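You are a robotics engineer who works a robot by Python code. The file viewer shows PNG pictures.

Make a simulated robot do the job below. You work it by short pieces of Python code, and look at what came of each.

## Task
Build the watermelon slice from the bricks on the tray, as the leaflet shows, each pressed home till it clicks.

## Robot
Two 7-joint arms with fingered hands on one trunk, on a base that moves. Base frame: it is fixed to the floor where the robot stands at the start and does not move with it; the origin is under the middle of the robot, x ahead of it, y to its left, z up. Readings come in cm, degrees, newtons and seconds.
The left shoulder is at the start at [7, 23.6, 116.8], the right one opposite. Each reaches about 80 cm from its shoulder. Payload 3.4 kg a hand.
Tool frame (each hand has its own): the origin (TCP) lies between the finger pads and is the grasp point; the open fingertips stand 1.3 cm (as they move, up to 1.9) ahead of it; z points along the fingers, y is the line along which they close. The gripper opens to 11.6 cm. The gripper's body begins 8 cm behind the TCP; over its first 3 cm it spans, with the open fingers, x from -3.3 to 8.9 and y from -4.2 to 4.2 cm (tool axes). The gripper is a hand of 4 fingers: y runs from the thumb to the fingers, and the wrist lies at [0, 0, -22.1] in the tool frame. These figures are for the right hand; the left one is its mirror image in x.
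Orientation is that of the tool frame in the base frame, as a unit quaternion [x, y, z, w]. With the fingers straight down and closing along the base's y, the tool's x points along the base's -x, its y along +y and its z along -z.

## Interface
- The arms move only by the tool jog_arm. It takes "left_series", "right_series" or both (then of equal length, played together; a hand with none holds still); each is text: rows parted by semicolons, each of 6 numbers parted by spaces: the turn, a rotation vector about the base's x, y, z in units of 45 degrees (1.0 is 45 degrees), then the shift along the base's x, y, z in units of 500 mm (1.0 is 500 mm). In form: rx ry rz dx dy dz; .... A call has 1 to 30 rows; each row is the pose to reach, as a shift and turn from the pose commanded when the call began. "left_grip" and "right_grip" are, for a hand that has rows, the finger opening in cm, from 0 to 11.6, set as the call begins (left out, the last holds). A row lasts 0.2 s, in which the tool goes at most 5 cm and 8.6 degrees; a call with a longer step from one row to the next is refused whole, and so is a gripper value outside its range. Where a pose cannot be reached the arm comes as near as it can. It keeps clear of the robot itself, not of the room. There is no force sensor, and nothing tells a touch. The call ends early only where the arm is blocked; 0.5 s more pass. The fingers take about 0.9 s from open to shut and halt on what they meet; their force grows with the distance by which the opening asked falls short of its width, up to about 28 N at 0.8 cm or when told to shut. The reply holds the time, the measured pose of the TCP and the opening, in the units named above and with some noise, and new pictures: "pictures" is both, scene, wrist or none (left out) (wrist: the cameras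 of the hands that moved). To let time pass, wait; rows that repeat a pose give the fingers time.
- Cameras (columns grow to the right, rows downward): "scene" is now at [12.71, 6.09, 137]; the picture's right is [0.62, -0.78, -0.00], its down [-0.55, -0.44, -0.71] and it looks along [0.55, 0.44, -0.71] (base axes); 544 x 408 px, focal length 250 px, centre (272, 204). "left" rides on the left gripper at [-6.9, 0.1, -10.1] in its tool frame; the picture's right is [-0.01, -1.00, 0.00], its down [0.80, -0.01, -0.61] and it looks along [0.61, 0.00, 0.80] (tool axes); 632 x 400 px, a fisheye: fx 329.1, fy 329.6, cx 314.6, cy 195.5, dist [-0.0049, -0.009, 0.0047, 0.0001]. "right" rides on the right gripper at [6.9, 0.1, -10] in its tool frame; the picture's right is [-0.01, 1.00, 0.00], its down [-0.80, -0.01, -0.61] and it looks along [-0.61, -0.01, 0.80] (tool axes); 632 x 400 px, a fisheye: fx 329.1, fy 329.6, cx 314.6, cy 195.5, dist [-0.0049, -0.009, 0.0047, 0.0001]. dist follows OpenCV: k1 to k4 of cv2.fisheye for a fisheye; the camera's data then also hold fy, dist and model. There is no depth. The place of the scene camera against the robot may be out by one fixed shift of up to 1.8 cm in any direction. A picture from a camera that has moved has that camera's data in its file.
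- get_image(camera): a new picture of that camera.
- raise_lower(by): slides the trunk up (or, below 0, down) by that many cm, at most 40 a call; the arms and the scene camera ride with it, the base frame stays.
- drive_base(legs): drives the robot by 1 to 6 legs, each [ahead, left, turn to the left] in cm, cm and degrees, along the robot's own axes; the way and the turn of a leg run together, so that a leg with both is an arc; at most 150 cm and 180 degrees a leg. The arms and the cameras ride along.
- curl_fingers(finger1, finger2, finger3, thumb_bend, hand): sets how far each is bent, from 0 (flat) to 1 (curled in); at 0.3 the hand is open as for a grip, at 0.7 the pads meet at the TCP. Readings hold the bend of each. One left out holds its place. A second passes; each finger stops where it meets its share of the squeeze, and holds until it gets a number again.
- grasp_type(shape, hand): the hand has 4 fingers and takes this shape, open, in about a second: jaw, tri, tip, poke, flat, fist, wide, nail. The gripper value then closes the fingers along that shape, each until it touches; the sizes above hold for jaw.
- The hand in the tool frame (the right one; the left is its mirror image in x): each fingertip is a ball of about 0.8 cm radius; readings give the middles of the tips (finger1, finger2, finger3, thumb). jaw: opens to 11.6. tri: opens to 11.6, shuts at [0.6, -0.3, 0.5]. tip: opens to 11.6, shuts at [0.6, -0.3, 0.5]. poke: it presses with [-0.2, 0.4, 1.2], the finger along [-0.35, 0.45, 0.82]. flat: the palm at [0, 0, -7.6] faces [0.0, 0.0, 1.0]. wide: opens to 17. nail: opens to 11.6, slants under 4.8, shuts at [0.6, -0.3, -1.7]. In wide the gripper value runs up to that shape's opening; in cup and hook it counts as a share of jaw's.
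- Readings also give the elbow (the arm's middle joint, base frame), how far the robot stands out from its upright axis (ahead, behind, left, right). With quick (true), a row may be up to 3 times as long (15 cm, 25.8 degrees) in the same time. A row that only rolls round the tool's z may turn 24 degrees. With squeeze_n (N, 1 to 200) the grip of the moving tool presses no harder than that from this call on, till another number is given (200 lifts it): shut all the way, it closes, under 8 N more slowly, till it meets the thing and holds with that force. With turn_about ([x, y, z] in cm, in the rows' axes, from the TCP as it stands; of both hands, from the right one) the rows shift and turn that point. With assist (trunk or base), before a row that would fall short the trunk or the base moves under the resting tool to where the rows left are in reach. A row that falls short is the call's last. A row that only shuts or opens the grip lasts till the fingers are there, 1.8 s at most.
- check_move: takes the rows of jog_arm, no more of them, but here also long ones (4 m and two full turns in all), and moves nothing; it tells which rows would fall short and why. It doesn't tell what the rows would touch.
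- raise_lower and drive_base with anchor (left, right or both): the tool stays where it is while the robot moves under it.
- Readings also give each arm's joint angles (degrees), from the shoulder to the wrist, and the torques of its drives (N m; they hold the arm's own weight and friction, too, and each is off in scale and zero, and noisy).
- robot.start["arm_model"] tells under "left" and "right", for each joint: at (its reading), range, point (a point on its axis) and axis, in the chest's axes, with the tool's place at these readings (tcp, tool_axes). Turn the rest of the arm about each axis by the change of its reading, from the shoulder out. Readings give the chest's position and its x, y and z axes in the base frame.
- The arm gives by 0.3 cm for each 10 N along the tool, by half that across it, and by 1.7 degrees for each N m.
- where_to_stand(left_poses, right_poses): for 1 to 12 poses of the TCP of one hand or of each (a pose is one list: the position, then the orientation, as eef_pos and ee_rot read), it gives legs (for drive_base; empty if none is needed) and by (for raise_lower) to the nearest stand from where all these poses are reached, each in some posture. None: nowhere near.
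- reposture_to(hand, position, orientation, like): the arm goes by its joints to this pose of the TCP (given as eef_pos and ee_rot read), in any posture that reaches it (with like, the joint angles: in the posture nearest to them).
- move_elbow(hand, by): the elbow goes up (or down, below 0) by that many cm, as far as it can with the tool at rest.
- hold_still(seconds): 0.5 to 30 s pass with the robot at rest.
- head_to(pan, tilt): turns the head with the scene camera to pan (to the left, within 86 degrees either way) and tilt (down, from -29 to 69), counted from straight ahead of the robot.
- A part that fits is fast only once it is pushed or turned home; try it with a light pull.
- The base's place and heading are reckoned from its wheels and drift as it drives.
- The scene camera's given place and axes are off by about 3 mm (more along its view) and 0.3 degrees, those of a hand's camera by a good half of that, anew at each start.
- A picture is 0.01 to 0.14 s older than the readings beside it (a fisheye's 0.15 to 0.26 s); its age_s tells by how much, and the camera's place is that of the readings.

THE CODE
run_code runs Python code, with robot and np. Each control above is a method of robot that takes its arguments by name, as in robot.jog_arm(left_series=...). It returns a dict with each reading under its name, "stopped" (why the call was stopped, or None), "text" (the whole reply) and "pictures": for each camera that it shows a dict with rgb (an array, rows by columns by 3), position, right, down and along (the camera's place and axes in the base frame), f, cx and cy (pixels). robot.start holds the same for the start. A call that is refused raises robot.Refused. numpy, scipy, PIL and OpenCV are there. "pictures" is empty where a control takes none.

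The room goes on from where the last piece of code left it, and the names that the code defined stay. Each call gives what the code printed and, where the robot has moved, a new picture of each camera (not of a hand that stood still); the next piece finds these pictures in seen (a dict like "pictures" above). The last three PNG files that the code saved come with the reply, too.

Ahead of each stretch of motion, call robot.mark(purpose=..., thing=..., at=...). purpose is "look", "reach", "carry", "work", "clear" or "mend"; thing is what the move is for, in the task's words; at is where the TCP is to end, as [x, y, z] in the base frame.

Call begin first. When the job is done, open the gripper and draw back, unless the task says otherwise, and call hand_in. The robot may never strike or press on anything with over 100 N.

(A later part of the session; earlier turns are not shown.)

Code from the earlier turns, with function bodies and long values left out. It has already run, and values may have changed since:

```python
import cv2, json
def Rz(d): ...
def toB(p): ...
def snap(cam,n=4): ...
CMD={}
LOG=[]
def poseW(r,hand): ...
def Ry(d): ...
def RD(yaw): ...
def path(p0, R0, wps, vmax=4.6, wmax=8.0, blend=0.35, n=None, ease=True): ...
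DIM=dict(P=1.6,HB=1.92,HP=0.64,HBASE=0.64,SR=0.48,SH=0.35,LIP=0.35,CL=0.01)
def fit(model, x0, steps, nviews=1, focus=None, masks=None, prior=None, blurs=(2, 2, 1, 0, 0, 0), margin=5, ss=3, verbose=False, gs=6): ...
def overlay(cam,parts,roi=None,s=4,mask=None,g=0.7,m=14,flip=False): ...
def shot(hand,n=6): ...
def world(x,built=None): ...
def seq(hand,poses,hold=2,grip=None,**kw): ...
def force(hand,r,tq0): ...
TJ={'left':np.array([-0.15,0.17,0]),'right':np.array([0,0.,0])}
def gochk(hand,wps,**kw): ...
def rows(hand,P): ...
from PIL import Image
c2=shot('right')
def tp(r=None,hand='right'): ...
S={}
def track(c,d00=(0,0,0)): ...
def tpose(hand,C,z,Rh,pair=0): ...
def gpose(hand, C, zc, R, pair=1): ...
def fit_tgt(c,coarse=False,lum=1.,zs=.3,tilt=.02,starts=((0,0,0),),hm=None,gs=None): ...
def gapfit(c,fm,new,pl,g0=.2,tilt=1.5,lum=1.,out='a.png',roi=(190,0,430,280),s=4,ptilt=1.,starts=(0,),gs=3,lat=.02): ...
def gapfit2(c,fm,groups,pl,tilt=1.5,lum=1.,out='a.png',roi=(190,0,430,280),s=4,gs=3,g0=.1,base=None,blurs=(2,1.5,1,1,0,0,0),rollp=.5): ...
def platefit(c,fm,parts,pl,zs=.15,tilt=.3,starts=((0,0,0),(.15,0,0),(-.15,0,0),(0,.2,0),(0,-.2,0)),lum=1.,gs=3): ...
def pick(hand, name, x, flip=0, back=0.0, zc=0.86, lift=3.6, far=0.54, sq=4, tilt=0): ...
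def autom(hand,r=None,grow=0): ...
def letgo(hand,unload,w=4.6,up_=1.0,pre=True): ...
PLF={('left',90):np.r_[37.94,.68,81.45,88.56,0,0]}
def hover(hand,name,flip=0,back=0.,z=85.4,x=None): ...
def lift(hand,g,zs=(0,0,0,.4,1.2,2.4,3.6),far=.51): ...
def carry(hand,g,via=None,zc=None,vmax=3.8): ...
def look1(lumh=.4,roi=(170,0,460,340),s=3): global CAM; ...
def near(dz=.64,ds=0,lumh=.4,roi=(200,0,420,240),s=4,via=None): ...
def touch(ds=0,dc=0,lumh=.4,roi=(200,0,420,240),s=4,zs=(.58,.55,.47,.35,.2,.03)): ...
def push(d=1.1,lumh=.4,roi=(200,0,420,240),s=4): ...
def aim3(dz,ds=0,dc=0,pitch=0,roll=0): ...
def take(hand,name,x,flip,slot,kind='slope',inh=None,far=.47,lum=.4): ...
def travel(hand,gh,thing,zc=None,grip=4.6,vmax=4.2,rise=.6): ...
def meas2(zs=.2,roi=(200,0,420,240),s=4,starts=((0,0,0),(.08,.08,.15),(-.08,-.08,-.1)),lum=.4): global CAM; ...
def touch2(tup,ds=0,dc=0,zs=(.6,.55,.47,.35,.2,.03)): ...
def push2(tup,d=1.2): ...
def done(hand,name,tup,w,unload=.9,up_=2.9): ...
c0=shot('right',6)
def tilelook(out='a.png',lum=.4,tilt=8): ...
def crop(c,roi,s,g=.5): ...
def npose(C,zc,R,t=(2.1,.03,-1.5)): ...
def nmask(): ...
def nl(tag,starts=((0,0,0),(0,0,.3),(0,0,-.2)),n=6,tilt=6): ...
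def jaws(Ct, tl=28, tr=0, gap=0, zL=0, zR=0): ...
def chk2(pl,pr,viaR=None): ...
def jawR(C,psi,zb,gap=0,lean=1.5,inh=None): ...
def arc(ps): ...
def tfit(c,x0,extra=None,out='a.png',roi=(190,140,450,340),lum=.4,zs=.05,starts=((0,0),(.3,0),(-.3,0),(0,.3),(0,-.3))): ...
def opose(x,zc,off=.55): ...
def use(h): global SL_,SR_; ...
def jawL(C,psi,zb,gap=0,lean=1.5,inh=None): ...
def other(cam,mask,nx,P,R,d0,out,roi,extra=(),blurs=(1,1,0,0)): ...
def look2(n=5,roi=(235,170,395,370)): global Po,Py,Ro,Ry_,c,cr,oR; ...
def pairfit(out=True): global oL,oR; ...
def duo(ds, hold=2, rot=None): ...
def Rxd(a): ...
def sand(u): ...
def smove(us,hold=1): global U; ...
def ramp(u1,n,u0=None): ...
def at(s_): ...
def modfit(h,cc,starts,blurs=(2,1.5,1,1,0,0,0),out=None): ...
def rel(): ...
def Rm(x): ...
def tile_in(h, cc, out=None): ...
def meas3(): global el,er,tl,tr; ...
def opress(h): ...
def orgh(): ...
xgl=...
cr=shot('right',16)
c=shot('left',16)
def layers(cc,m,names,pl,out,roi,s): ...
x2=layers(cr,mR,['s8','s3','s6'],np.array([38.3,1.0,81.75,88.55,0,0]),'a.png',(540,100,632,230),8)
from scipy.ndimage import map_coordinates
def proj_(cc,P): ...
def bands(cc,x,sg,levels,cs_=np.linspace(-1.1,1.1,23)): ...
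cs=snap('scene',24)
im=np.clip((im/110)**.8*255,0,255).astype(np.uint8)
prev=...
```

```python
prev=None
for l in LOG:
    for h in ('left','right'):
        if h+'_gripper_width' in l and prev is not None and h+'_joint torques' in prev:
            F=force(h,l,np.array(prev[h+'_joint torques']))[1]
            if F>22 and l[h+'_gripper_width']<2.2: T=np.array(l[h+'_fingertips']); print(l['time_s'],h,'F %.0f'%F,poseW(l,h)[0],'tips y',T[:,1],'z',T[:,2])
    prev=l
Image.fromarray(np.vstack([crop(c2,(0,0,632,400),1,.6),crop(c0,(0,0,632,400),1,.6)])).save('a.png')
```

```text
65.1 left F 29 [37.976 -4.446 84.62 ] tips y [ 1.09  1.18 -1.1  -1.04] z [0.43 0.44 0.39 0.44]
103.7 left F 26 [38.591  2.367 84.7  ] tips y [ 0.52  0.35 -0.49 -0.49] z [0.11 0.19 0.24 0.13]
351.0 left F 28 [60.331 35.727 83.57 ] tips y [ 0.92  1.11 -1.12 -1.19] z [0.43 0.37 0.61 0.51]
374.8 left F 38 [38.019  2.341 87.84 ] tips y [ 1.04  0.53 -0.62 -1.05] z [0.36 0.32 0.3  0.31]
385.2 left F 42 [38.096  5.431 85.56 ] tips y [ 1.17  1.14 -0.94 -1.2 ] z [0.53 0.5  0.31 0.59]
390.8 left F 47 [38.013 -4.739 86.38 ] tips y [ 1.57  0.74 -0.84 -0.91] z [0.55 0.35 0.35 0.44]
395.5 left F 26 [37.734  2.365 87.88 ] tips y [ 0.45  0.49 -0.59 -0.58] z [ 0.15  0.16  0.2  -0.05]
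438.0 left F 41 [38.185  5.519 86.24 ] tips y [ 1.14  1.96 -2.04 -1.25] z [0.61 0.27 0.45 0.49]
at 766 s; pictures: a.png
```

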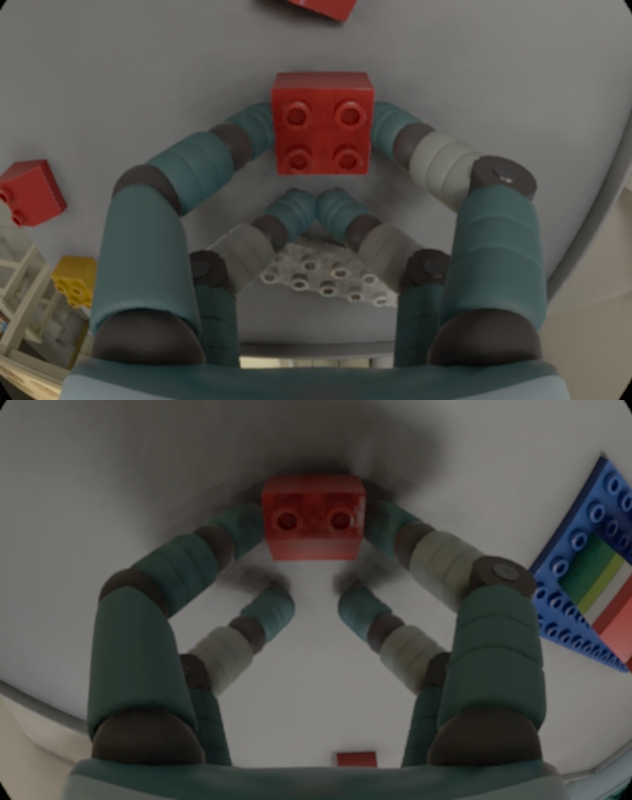

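```python
x=PLF['left',90].copy(); Rh=RD(88.55)
Cp=x[:2]+Rz(88.55)[:2,0]*(-1.05); ztop=x[2]+11.52
g=tpose('left',Cp,ztop+2.3,Rh,1); print(g[0])
robot.mark(purpose='reach',thing='top of the watermelon slice (press the right side home)',at=toB(g[0]).tolist())
r=gochk('left',[(g[0]+[0,3,.9],Rh),g],grip=0,vmax=4.2,hold=2); tp(r,'left')
c=shot('left',6); use('left'); S['held']=[]
m=autom('left',grow=3)
f=fit(lambda y,v:(c,world(y)),x,[.03,.03,.05,.3,.4,.4],masks=[m],blurs=(3,2,1.5,1,1,0,0),prior=[1,1,1,3,.3,.3],lum=.4,gs=3); print(f['x'],f['rms'])
xm=f['x']; T=np.array(r['left_fingertips']); p,R=CMD['left']
print('near tips in model axes',[((p+R@(T[i]+TJ['left']))-xm[:3])@Rm(xm)-[0,0,11.52] for i in (0,3)])
Image.fromarray(overlay(c,world(xm),roi=(190,0,440,300),s=4,mask=m,g=.6)).save('a.png')
```

```text
[38.103 -2.292 95.27 ]
left t 769.5 cmd [38.103 -2.292 95.27 ] yaw 88.5 dev [ 0.067  0.149 -0.06 ] [0.1 0.4 0.2] w 0.0 
   q [98.1, 14.7, -96.6, 103.0, -83.3, 84.0, 86.2] tq [11.91, -0.36, 5.89, -1.52, -0.07, -0.17, 0.13]
   tips y [ 0.71  0.41 -0.99 -0.59] z [0.62 0.46 0.49 0.49] near gap -0.30 far gap -0.20 [0.7, 0.71, 0.68, 0.7]
[37.989  0.841 81.363 88.424 -0.108 -0.241] [3.4]
near tips in model axes [array([-1.134,  0.628,  1.767]), array([-1.172, -0.673,  1.892])]
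at 770 s; pictures: scene, left, a.png
```

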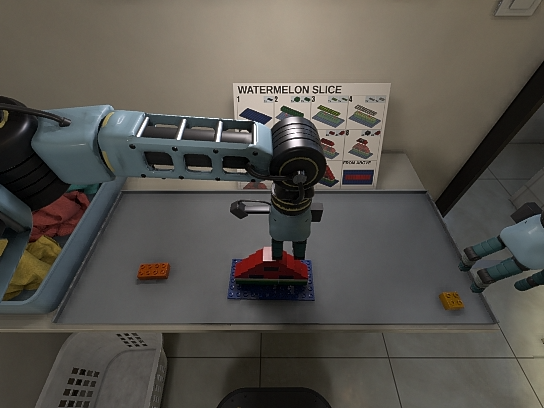

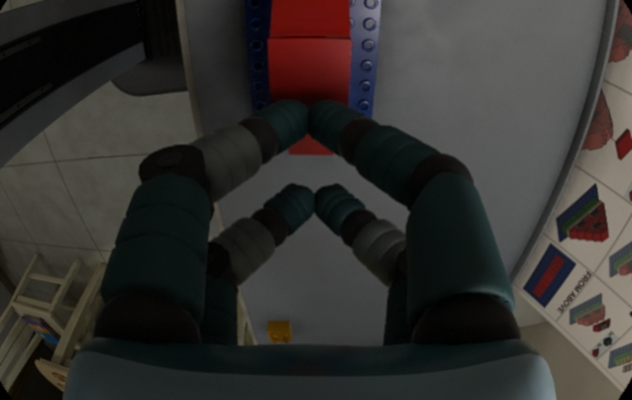

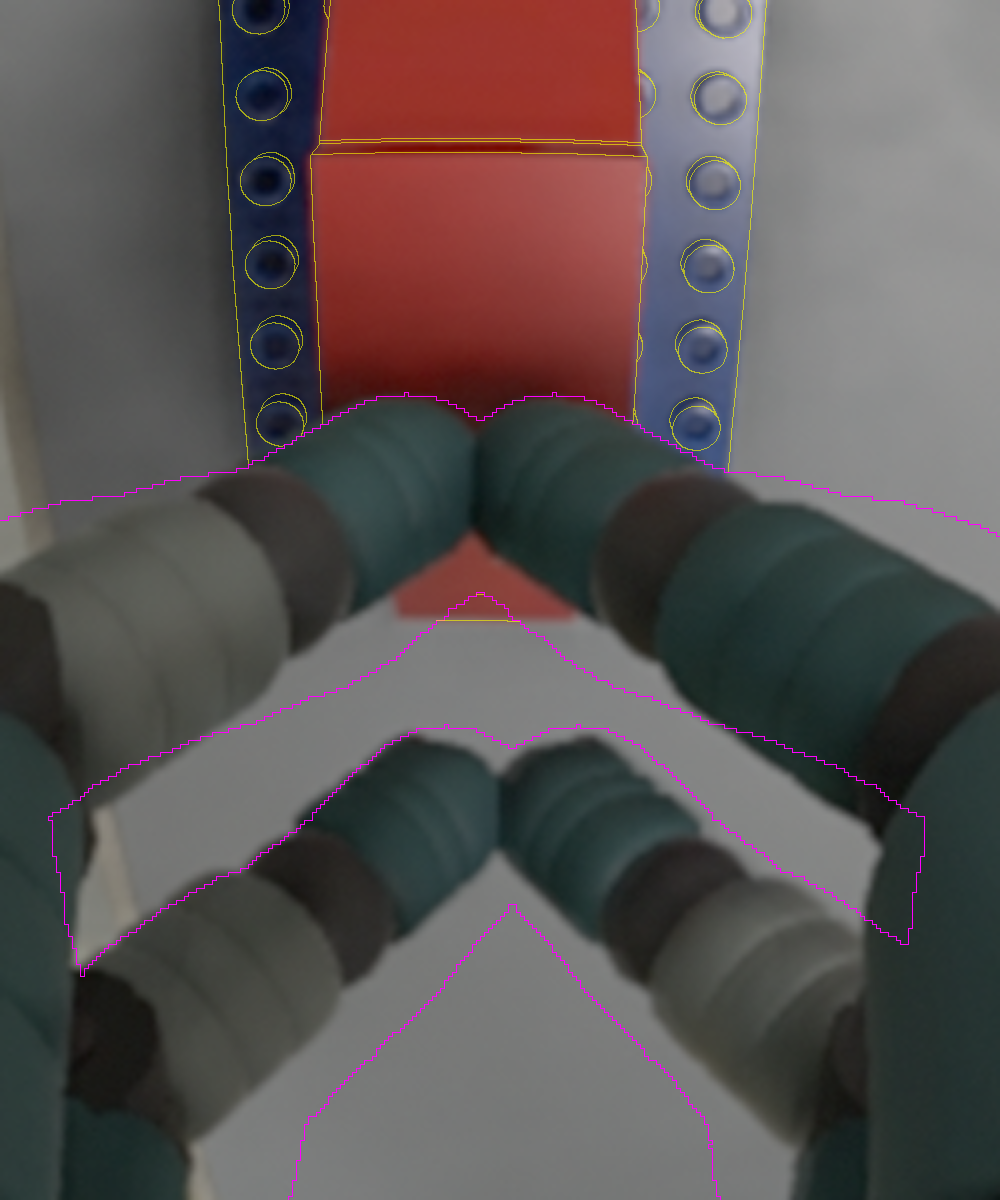

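```python
p0,R0=CMD['left']; pc=p0+[0,.1,-1.03]; tq0=np.array(LOG[-1]['left_joint torques'])
robot.mark(purpose='work',thing='top of the watermelon slice (press home)',at=toB(pc-[0,0,1.8]).tolist())
r=seq('left',[(pc+[0,0,d],R0) for d in (.65,.25,-.1,-.45,-.8,-1.15)],hold=1); F=force('left',r,tq0); print(F); tp(r,'left')
T=np.array(r['left_fingertips'])
if abs(T[0,1])<1.2 and abs(T[3,1])<1.2 and abs(F[0][0])<8 and abs(F[0][1])<8 and 12<F[1]<36:
    d2=1.15+min((43-F[1])*.04,.85)
    r=seq('left',[(pc+[0,0,-d],R0) for d in ((1.15+d2)/2,d2)],hold=3); F=force('left',r,tq0); print(d2,F); tp(r,'left')
cs2=snap('scene',12)
im=cs2['f32'][250:290,232:312]; im=np.clip((im/110)**.8*255,0,255).astype(np.uint8)
Image.fromarray(im).resize((80*16,40*16),Image.NEAREST).save('a.png')
```

```text
left t 771.5 cmd [38.103 -2.192 93.09 ] yaw 88.5 dev [-0.036  0.09   1.19 ] [ 0.6 -0.1  0.1] w 0.0 
   q [97.0, 14.2, -97.8, 102.5, -84.6, 83.3, 86.2] tq [2.06, -1.98, -3.93, -0.57, -0.15, -1.07, 0.17]
(array([-0.715,  2.87 , 32.356]), np.float64(30.977283039407553))
   tips y [ 0.34  0.28 -0.66 -0.39] z [0.33 0.46 0.44 0.42] near gap -0.87 far gap -0.66 [0.72, 0.72, 0.71, 0.7]
left t 772.6 cmd [38.103 -2.192 92.609] yaw 88.5 dev [-0.083  0.073  1.601] [ 0.9 -0.3  0.2] w 0.0 
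   q [97.0, 13.9, -97.9, 102.3, -84.8, 83.5, 86.3] tq [-1.06, -2.95, -6.86, 0.61, 0.4, -1.49, 0.16]
1.630908678423698 (array([ 1.511,  3.416, 41.268]), np.float64(40.75065036041184))
   tips y [ 0.34  0.28 -0.66 -0.51] z [0.33 0.46 0.44 0.36] near gap -0.75 far gap -0.66 [0.72, 0.72, 0.71, 0.71]
at 773 s; pictures: scene, left, a.png
```

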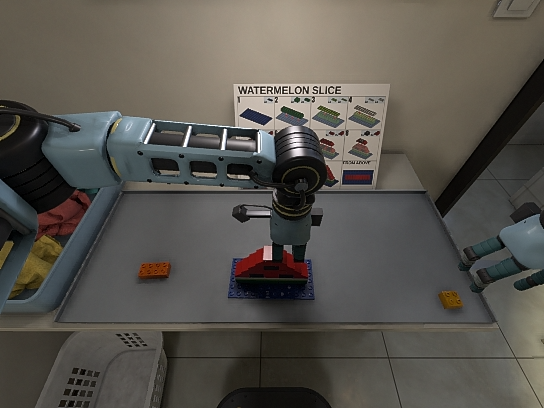

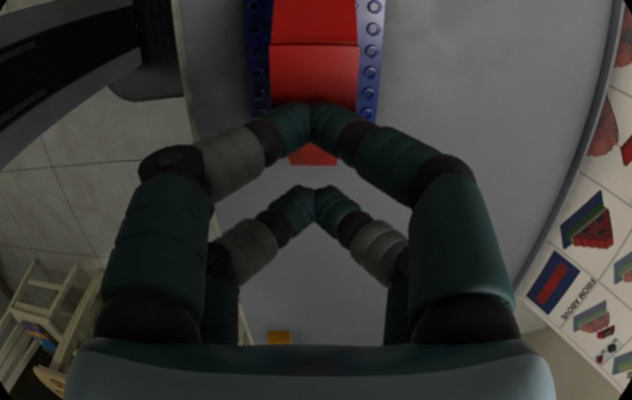

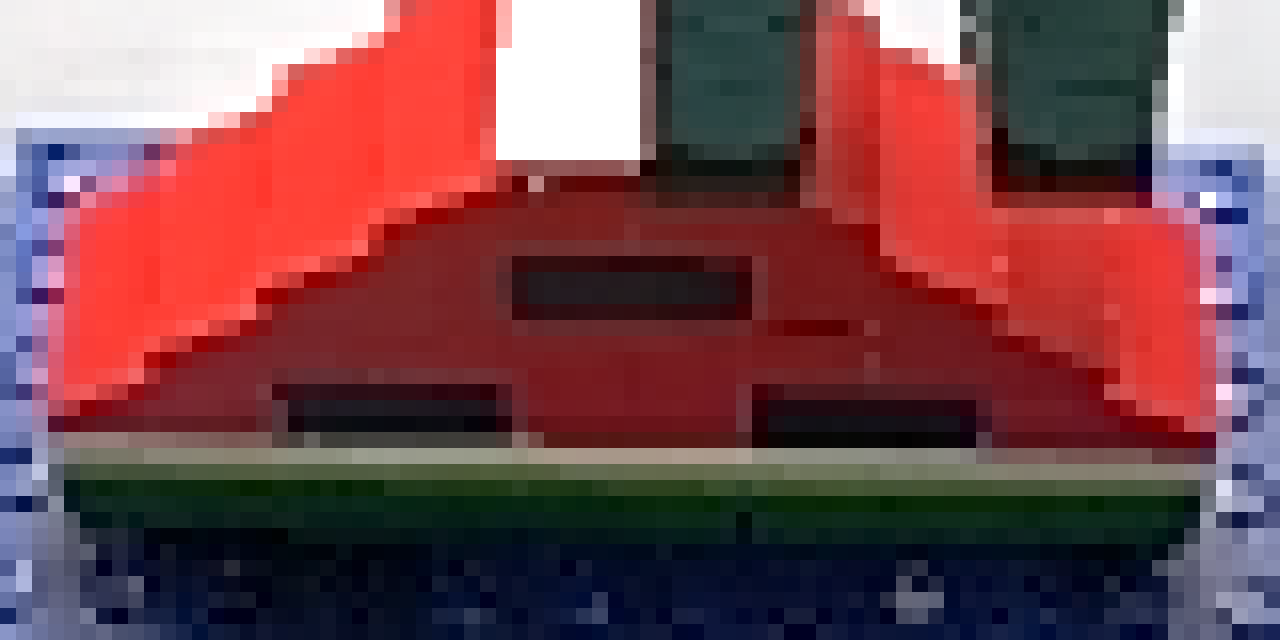

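```python
p0,R0=CMD['left']
park=(np.array([39.3,28.,99.]),RD(90))
robot.mark(purpose='clear',thing='watermelon slice',at=toB(park[0]).tolist())
r=seq('left',[(p0+[0,0,d],R0) for d in (.5,1.3,2.2,3.2)],hold=0)
p0,R0=CMD['left']
r=gochk('left',[(p0+[0,2,1.8],R0),park],grip=6,vmax=4.4,hold=1)
for tl_,pt in ((20,[29.9,-.8,89.3]),(15,[29.3,-.8,89.3]),(10,[28.5,-.8,90.])):
    Rv=RD(-1.4)@Ry(-tl_); pv=np.array(pt); P=path(*CMD['right'],[(pv+[-1,-12,3],Rv),(pv,Rv)],vmax=4.4)
    print(tl_,len(P),'camera',pv+Rv@np.array([6.9,.1,-10]),robot.check_move(right_series=rows('right',P))['text'][:420])
cs3=snap('scene',12)
im=cs3['f32'][250:290,232:312]; im=np.clip((im/110)**.8*255,0,255).astype(np.uint8)
Image.fromarray(im).resize((80*16,40*16),Image.NEAREST).save('a.png')
```

```text
left t 774.0 cmd [38.103 -2.192 95.809] yaw 88.5 dev [0.029 0.029 0.081] [-0.   0.3  0.1] w 0.0 
   q [98.3, 15.0, -95.9, 103.3, -82.9, 84.5, 86.2] tq [12.5, 0.04, 6.15, -1.39, 0.05, -0.07, 0.14]
left t 776.3 cmd [39.3 28.  99. ] yaw 90.0 dev [-0.124  0.107  0.06 ] [-0.4 -0.  -0.1] w 5.93 
   q [103.8, 73.9, -96.7, 122.8, -83.1, 93.1, 48.8] tq [8.52, -1.92, 5.59, -1.43, -0.06, -0.03, 0.11]
20 10 camera [20.001 -0.458 96.337] right hand would fall short: row 3, 4, 5, 6, 7, 8, 9, 10 (row 3: joint 4 at its end (1 is at the shoulder); short by 4.2 cm and 4.0 degrees; another posture of the arm reaches the last pose; with assist the robot looks for a place from which the rows are in reach)
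right fingertips at the last pose, as now bent (base frame): [[42.4, 44.2, 88.1], [45.9, 45.1, 89.4], [47.8, 38.1, 89.4], [44.3, 37.2, 88.1]]
15 10 camera [20.052 -0.474 97.173] right hand would fall short: row 3, 4, 5, 6, 7, 8, 9, 10 (row 3: joint 4 at its end (1 is at the shoulder); short by 4.0 cm and 3.0 degrees; another posture of the arm reaches the last pose; with assist the robot looks for a place from which the rows are in reach)
right fingertips at the last pose, as now bent (base frame): [[41.7, 44.0, 88.2], [45.3, 44.9, 89.2], [47.2, 38.0, 89.2], [43.7, 37.0, 88.2]]
10 10 camera [19.973 -0.492 98.65 ] right hand would fall short: row 3, 4, 5, 6, 7, 8, 9, 10 (row 3: joint 4 at its end (1 is at the shoulder); short by 3.5 cm and 2.0 degrees; another posture of the arm reaches the last pose; with assist the robot looks for a place from which the rows are in reach)
right fingertips at the last pose, as now bent (base frame): [[40.9, 43.8, 89.1], [44.5, 44.7, 89.7], [46.4, 37.7, 89.7], [42.8, 36.7, 89.1]]
at 776 s; pictures: scene, left, a.png
```

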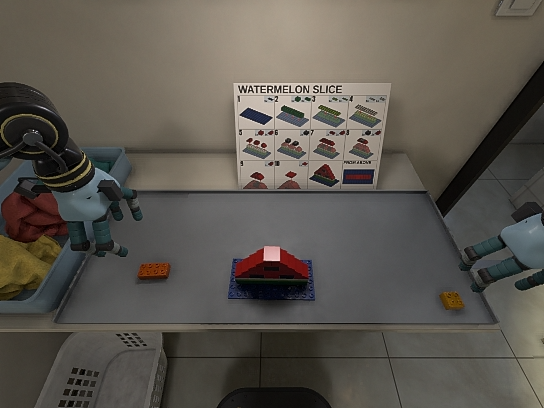

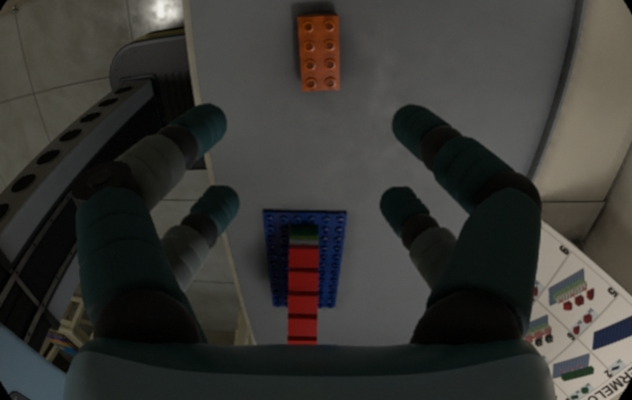

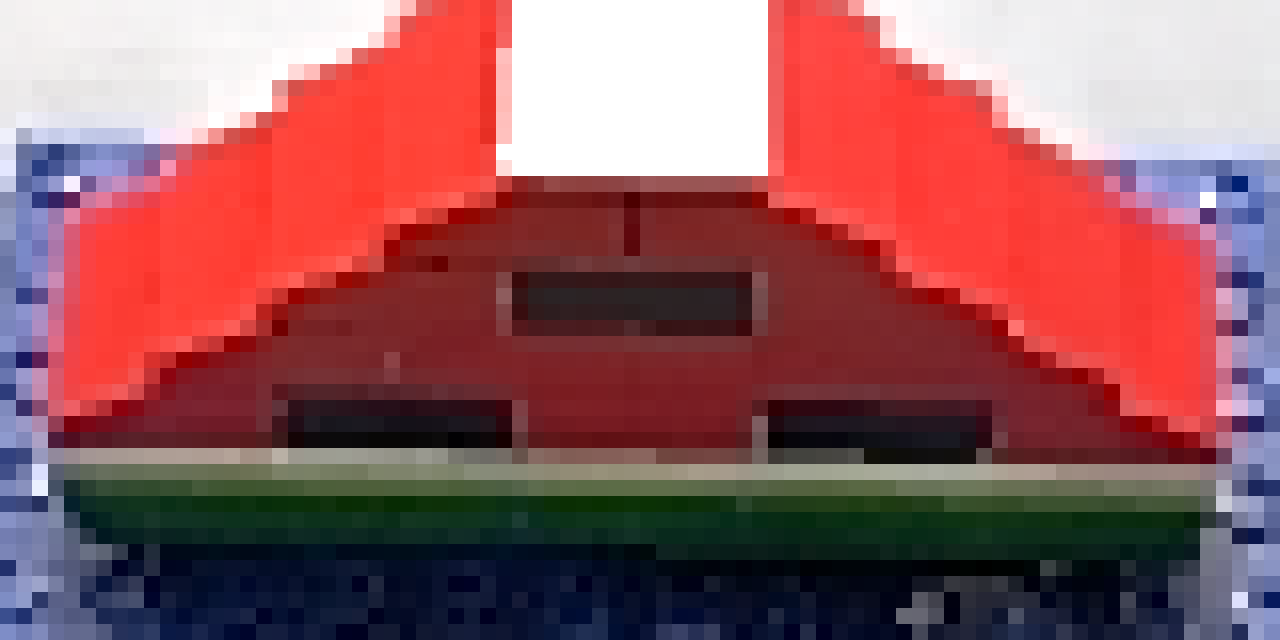

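```python
Rv=RD(88.6)@Ry(-17); pv=np.array([37.9,-13.8,88.7]); print('camera',pv+Rv@np.array([6.9,.1,-10]))
robot.mark(purpose='look',thing='watermelon slice (check that the right slopes are home)',at=toB(pv).tolist())
r=gochk('right',[(pv,Rv)],vmax=4.0,hold=2)
cr=shot('right',16); use('right'); S['held']=[]
m=autom('right'); best=None
for d in ((0,0,0),(0,.4,0),(0,-.4,0),(0,0,.3),(0,0,-.3)):
    f=fit(lambda y,v:(cr,world(y)),np.array([38.25,.3,81.7,88.6,0,0])+np.r_[d,0,0,0],[.03,.03,.05,.3,.4,.4],masks=[m],blurs=(3,2,1.5,1,1,0,0),prior=[1,1,1,3,.6,.6],lum=.4,gs=3)
    if best is None or f['rms'][0]<best['rms'][0]: best=f
xv=best['x']; print(xv,best['rms'])
Image.fromarray(np.hstack([crop(cr,(245,110,385,370),4,.6),overlay(cr,world(xv),roi=(245,110,385,370),s=4,g=.6)])).save('a.png')
bands(cr,xv,-1,[('s3',6.385,5.12),('s6',4.785,7.04),('s7',3.185,8.96),('tile',1.585,10.88)])
```

```text
camera [ 37.567 -23.317  96.246]
right t 780.0 cmd [ 37.9 -13.8  88.7] yaw 88.6 dev [0.13 0.02 0.  ] [ 0.   0.3 -0.1] w 5.68 
   q [61.3, 60.7, -73.3, 125.4, 81.6, -75.6, -116.9] tq [8.55, 1.71, 5.42, 1.18, 0.13, 0.32, -0.04]
[38.271  0.277 81.609 88.746 -0.648 -0.511] [1.7]
s3 band from -0.061 to 0.711 width 0.772 levels 0.083 0.011 0.092
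s6 band from -0.050 to 0.710 width 0.760 levels 0.092 0.011 0.100
s7 band from 0.005 to 0.724 width 0.718 levels 0.103 0.012 0.111
tile band from 0.004 to 0.631 width 0.626 levels 0.111 0.011 0.101
at 780 s; pictures: scene, right, a.png
```

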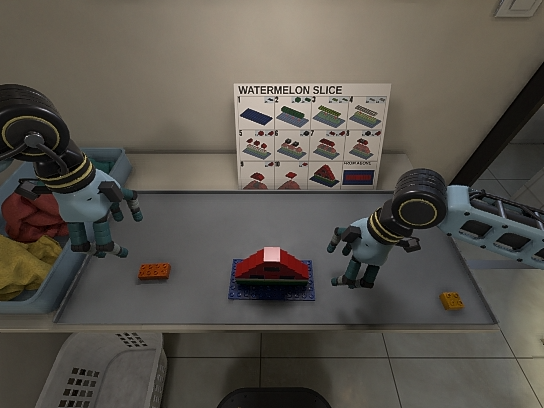

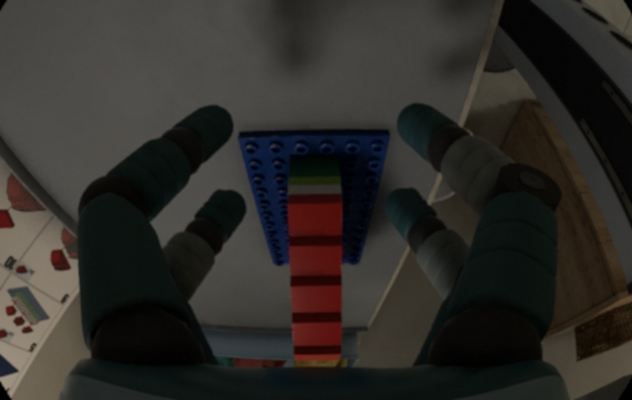

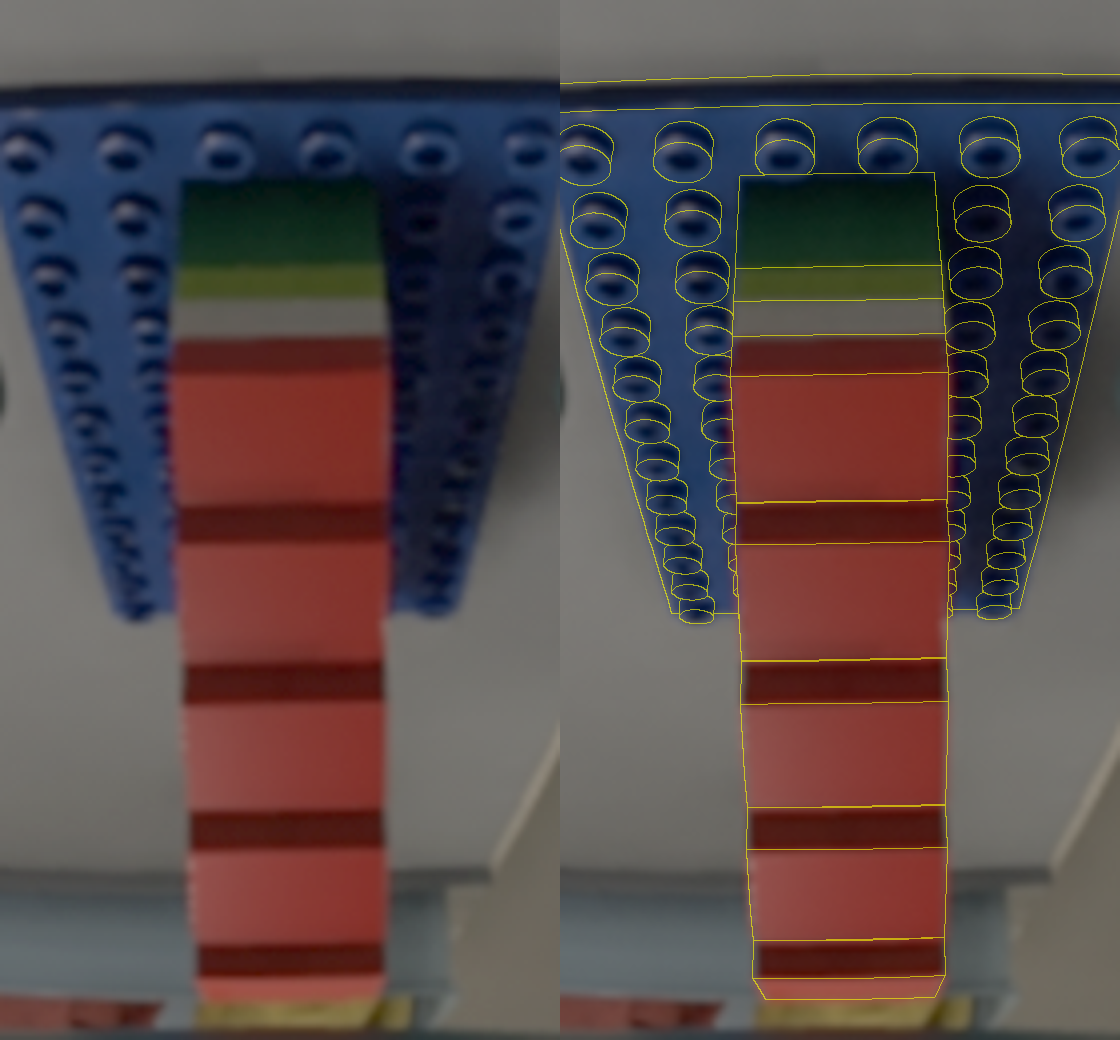

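```python
p0,R0=CMD['right']; pe=np.array([38.5,-27.,99.])
robot.mark(purpose='clear',thing='watermelon slice',at=toB(pe).tolist())
r=gochk('right',[(pe,RD(88.6)@Ry(-5))],vmax=4.2,hold=1)
print(r['left_gripper_width'],r['right_gripper_width'])
cs=snap('scene',6); Image.fromarray(cs['rgb']).resize((1088,816),Image.BICUBIC).save('a.png')
```

```text
right t 781.5 cmd [ 38.5 -27.   99. ] yaw 88.6 dev [-0.     0.104 -0.25 ] [ 0.2  0.  -0. ] w 5.68 
   q [71.9, 75.4, -63.0, 124.7, 94.9, -96.4, -129.8] tq [6.91, 0.97, 4.96, -0.1, -0.07, 0.1, 0.03]
5.93 5.68
at 781 s; pictures: scene, right, a.png
```

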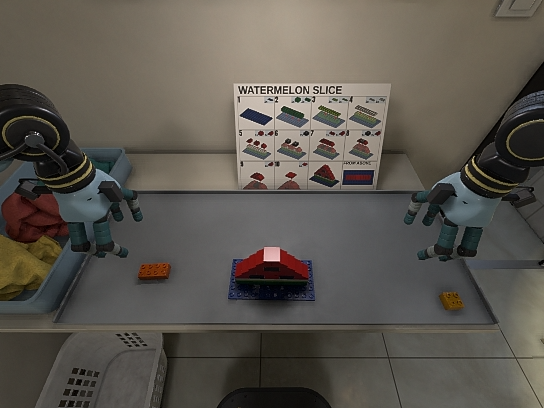

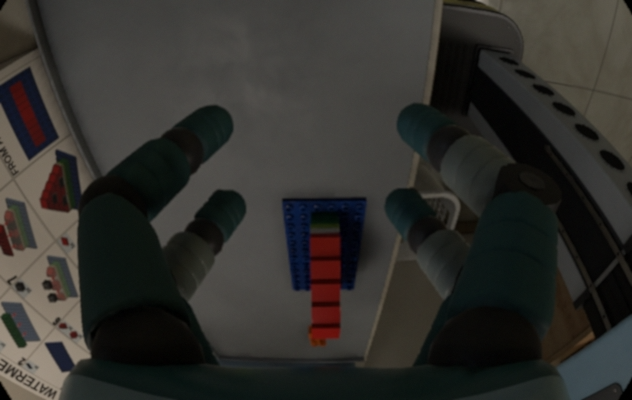

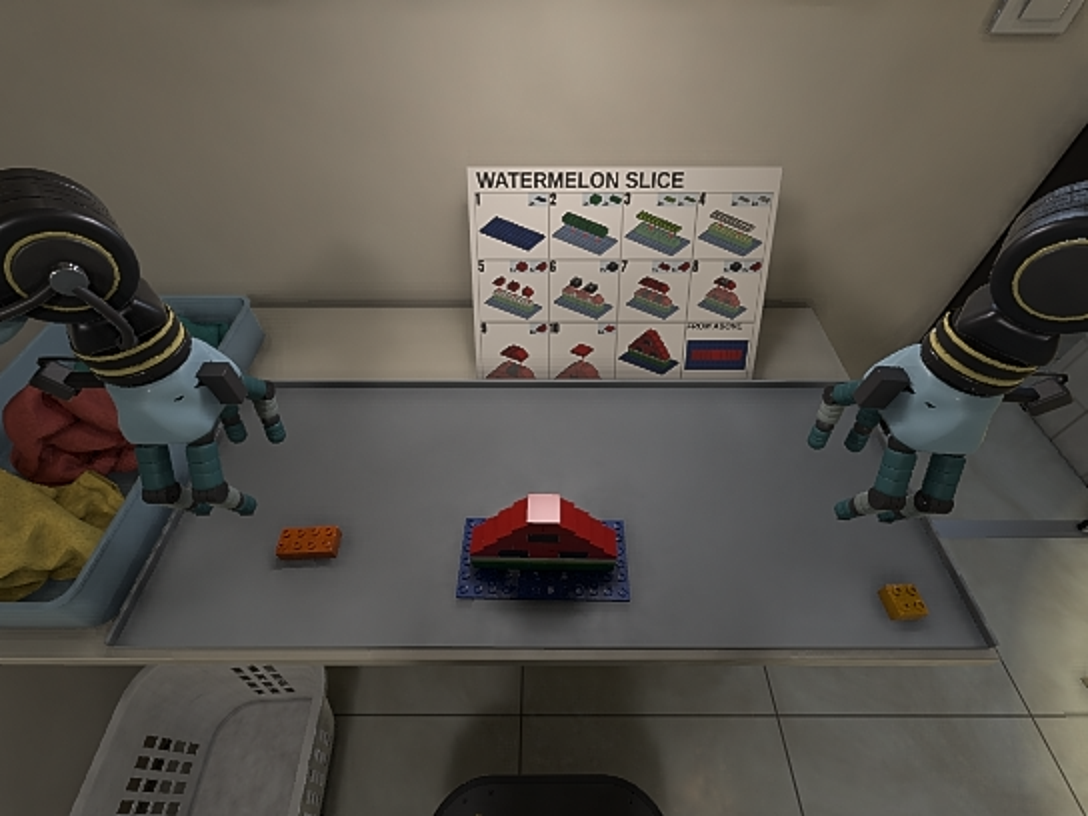

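Request:
hand_in()

```text
Handed in.
```

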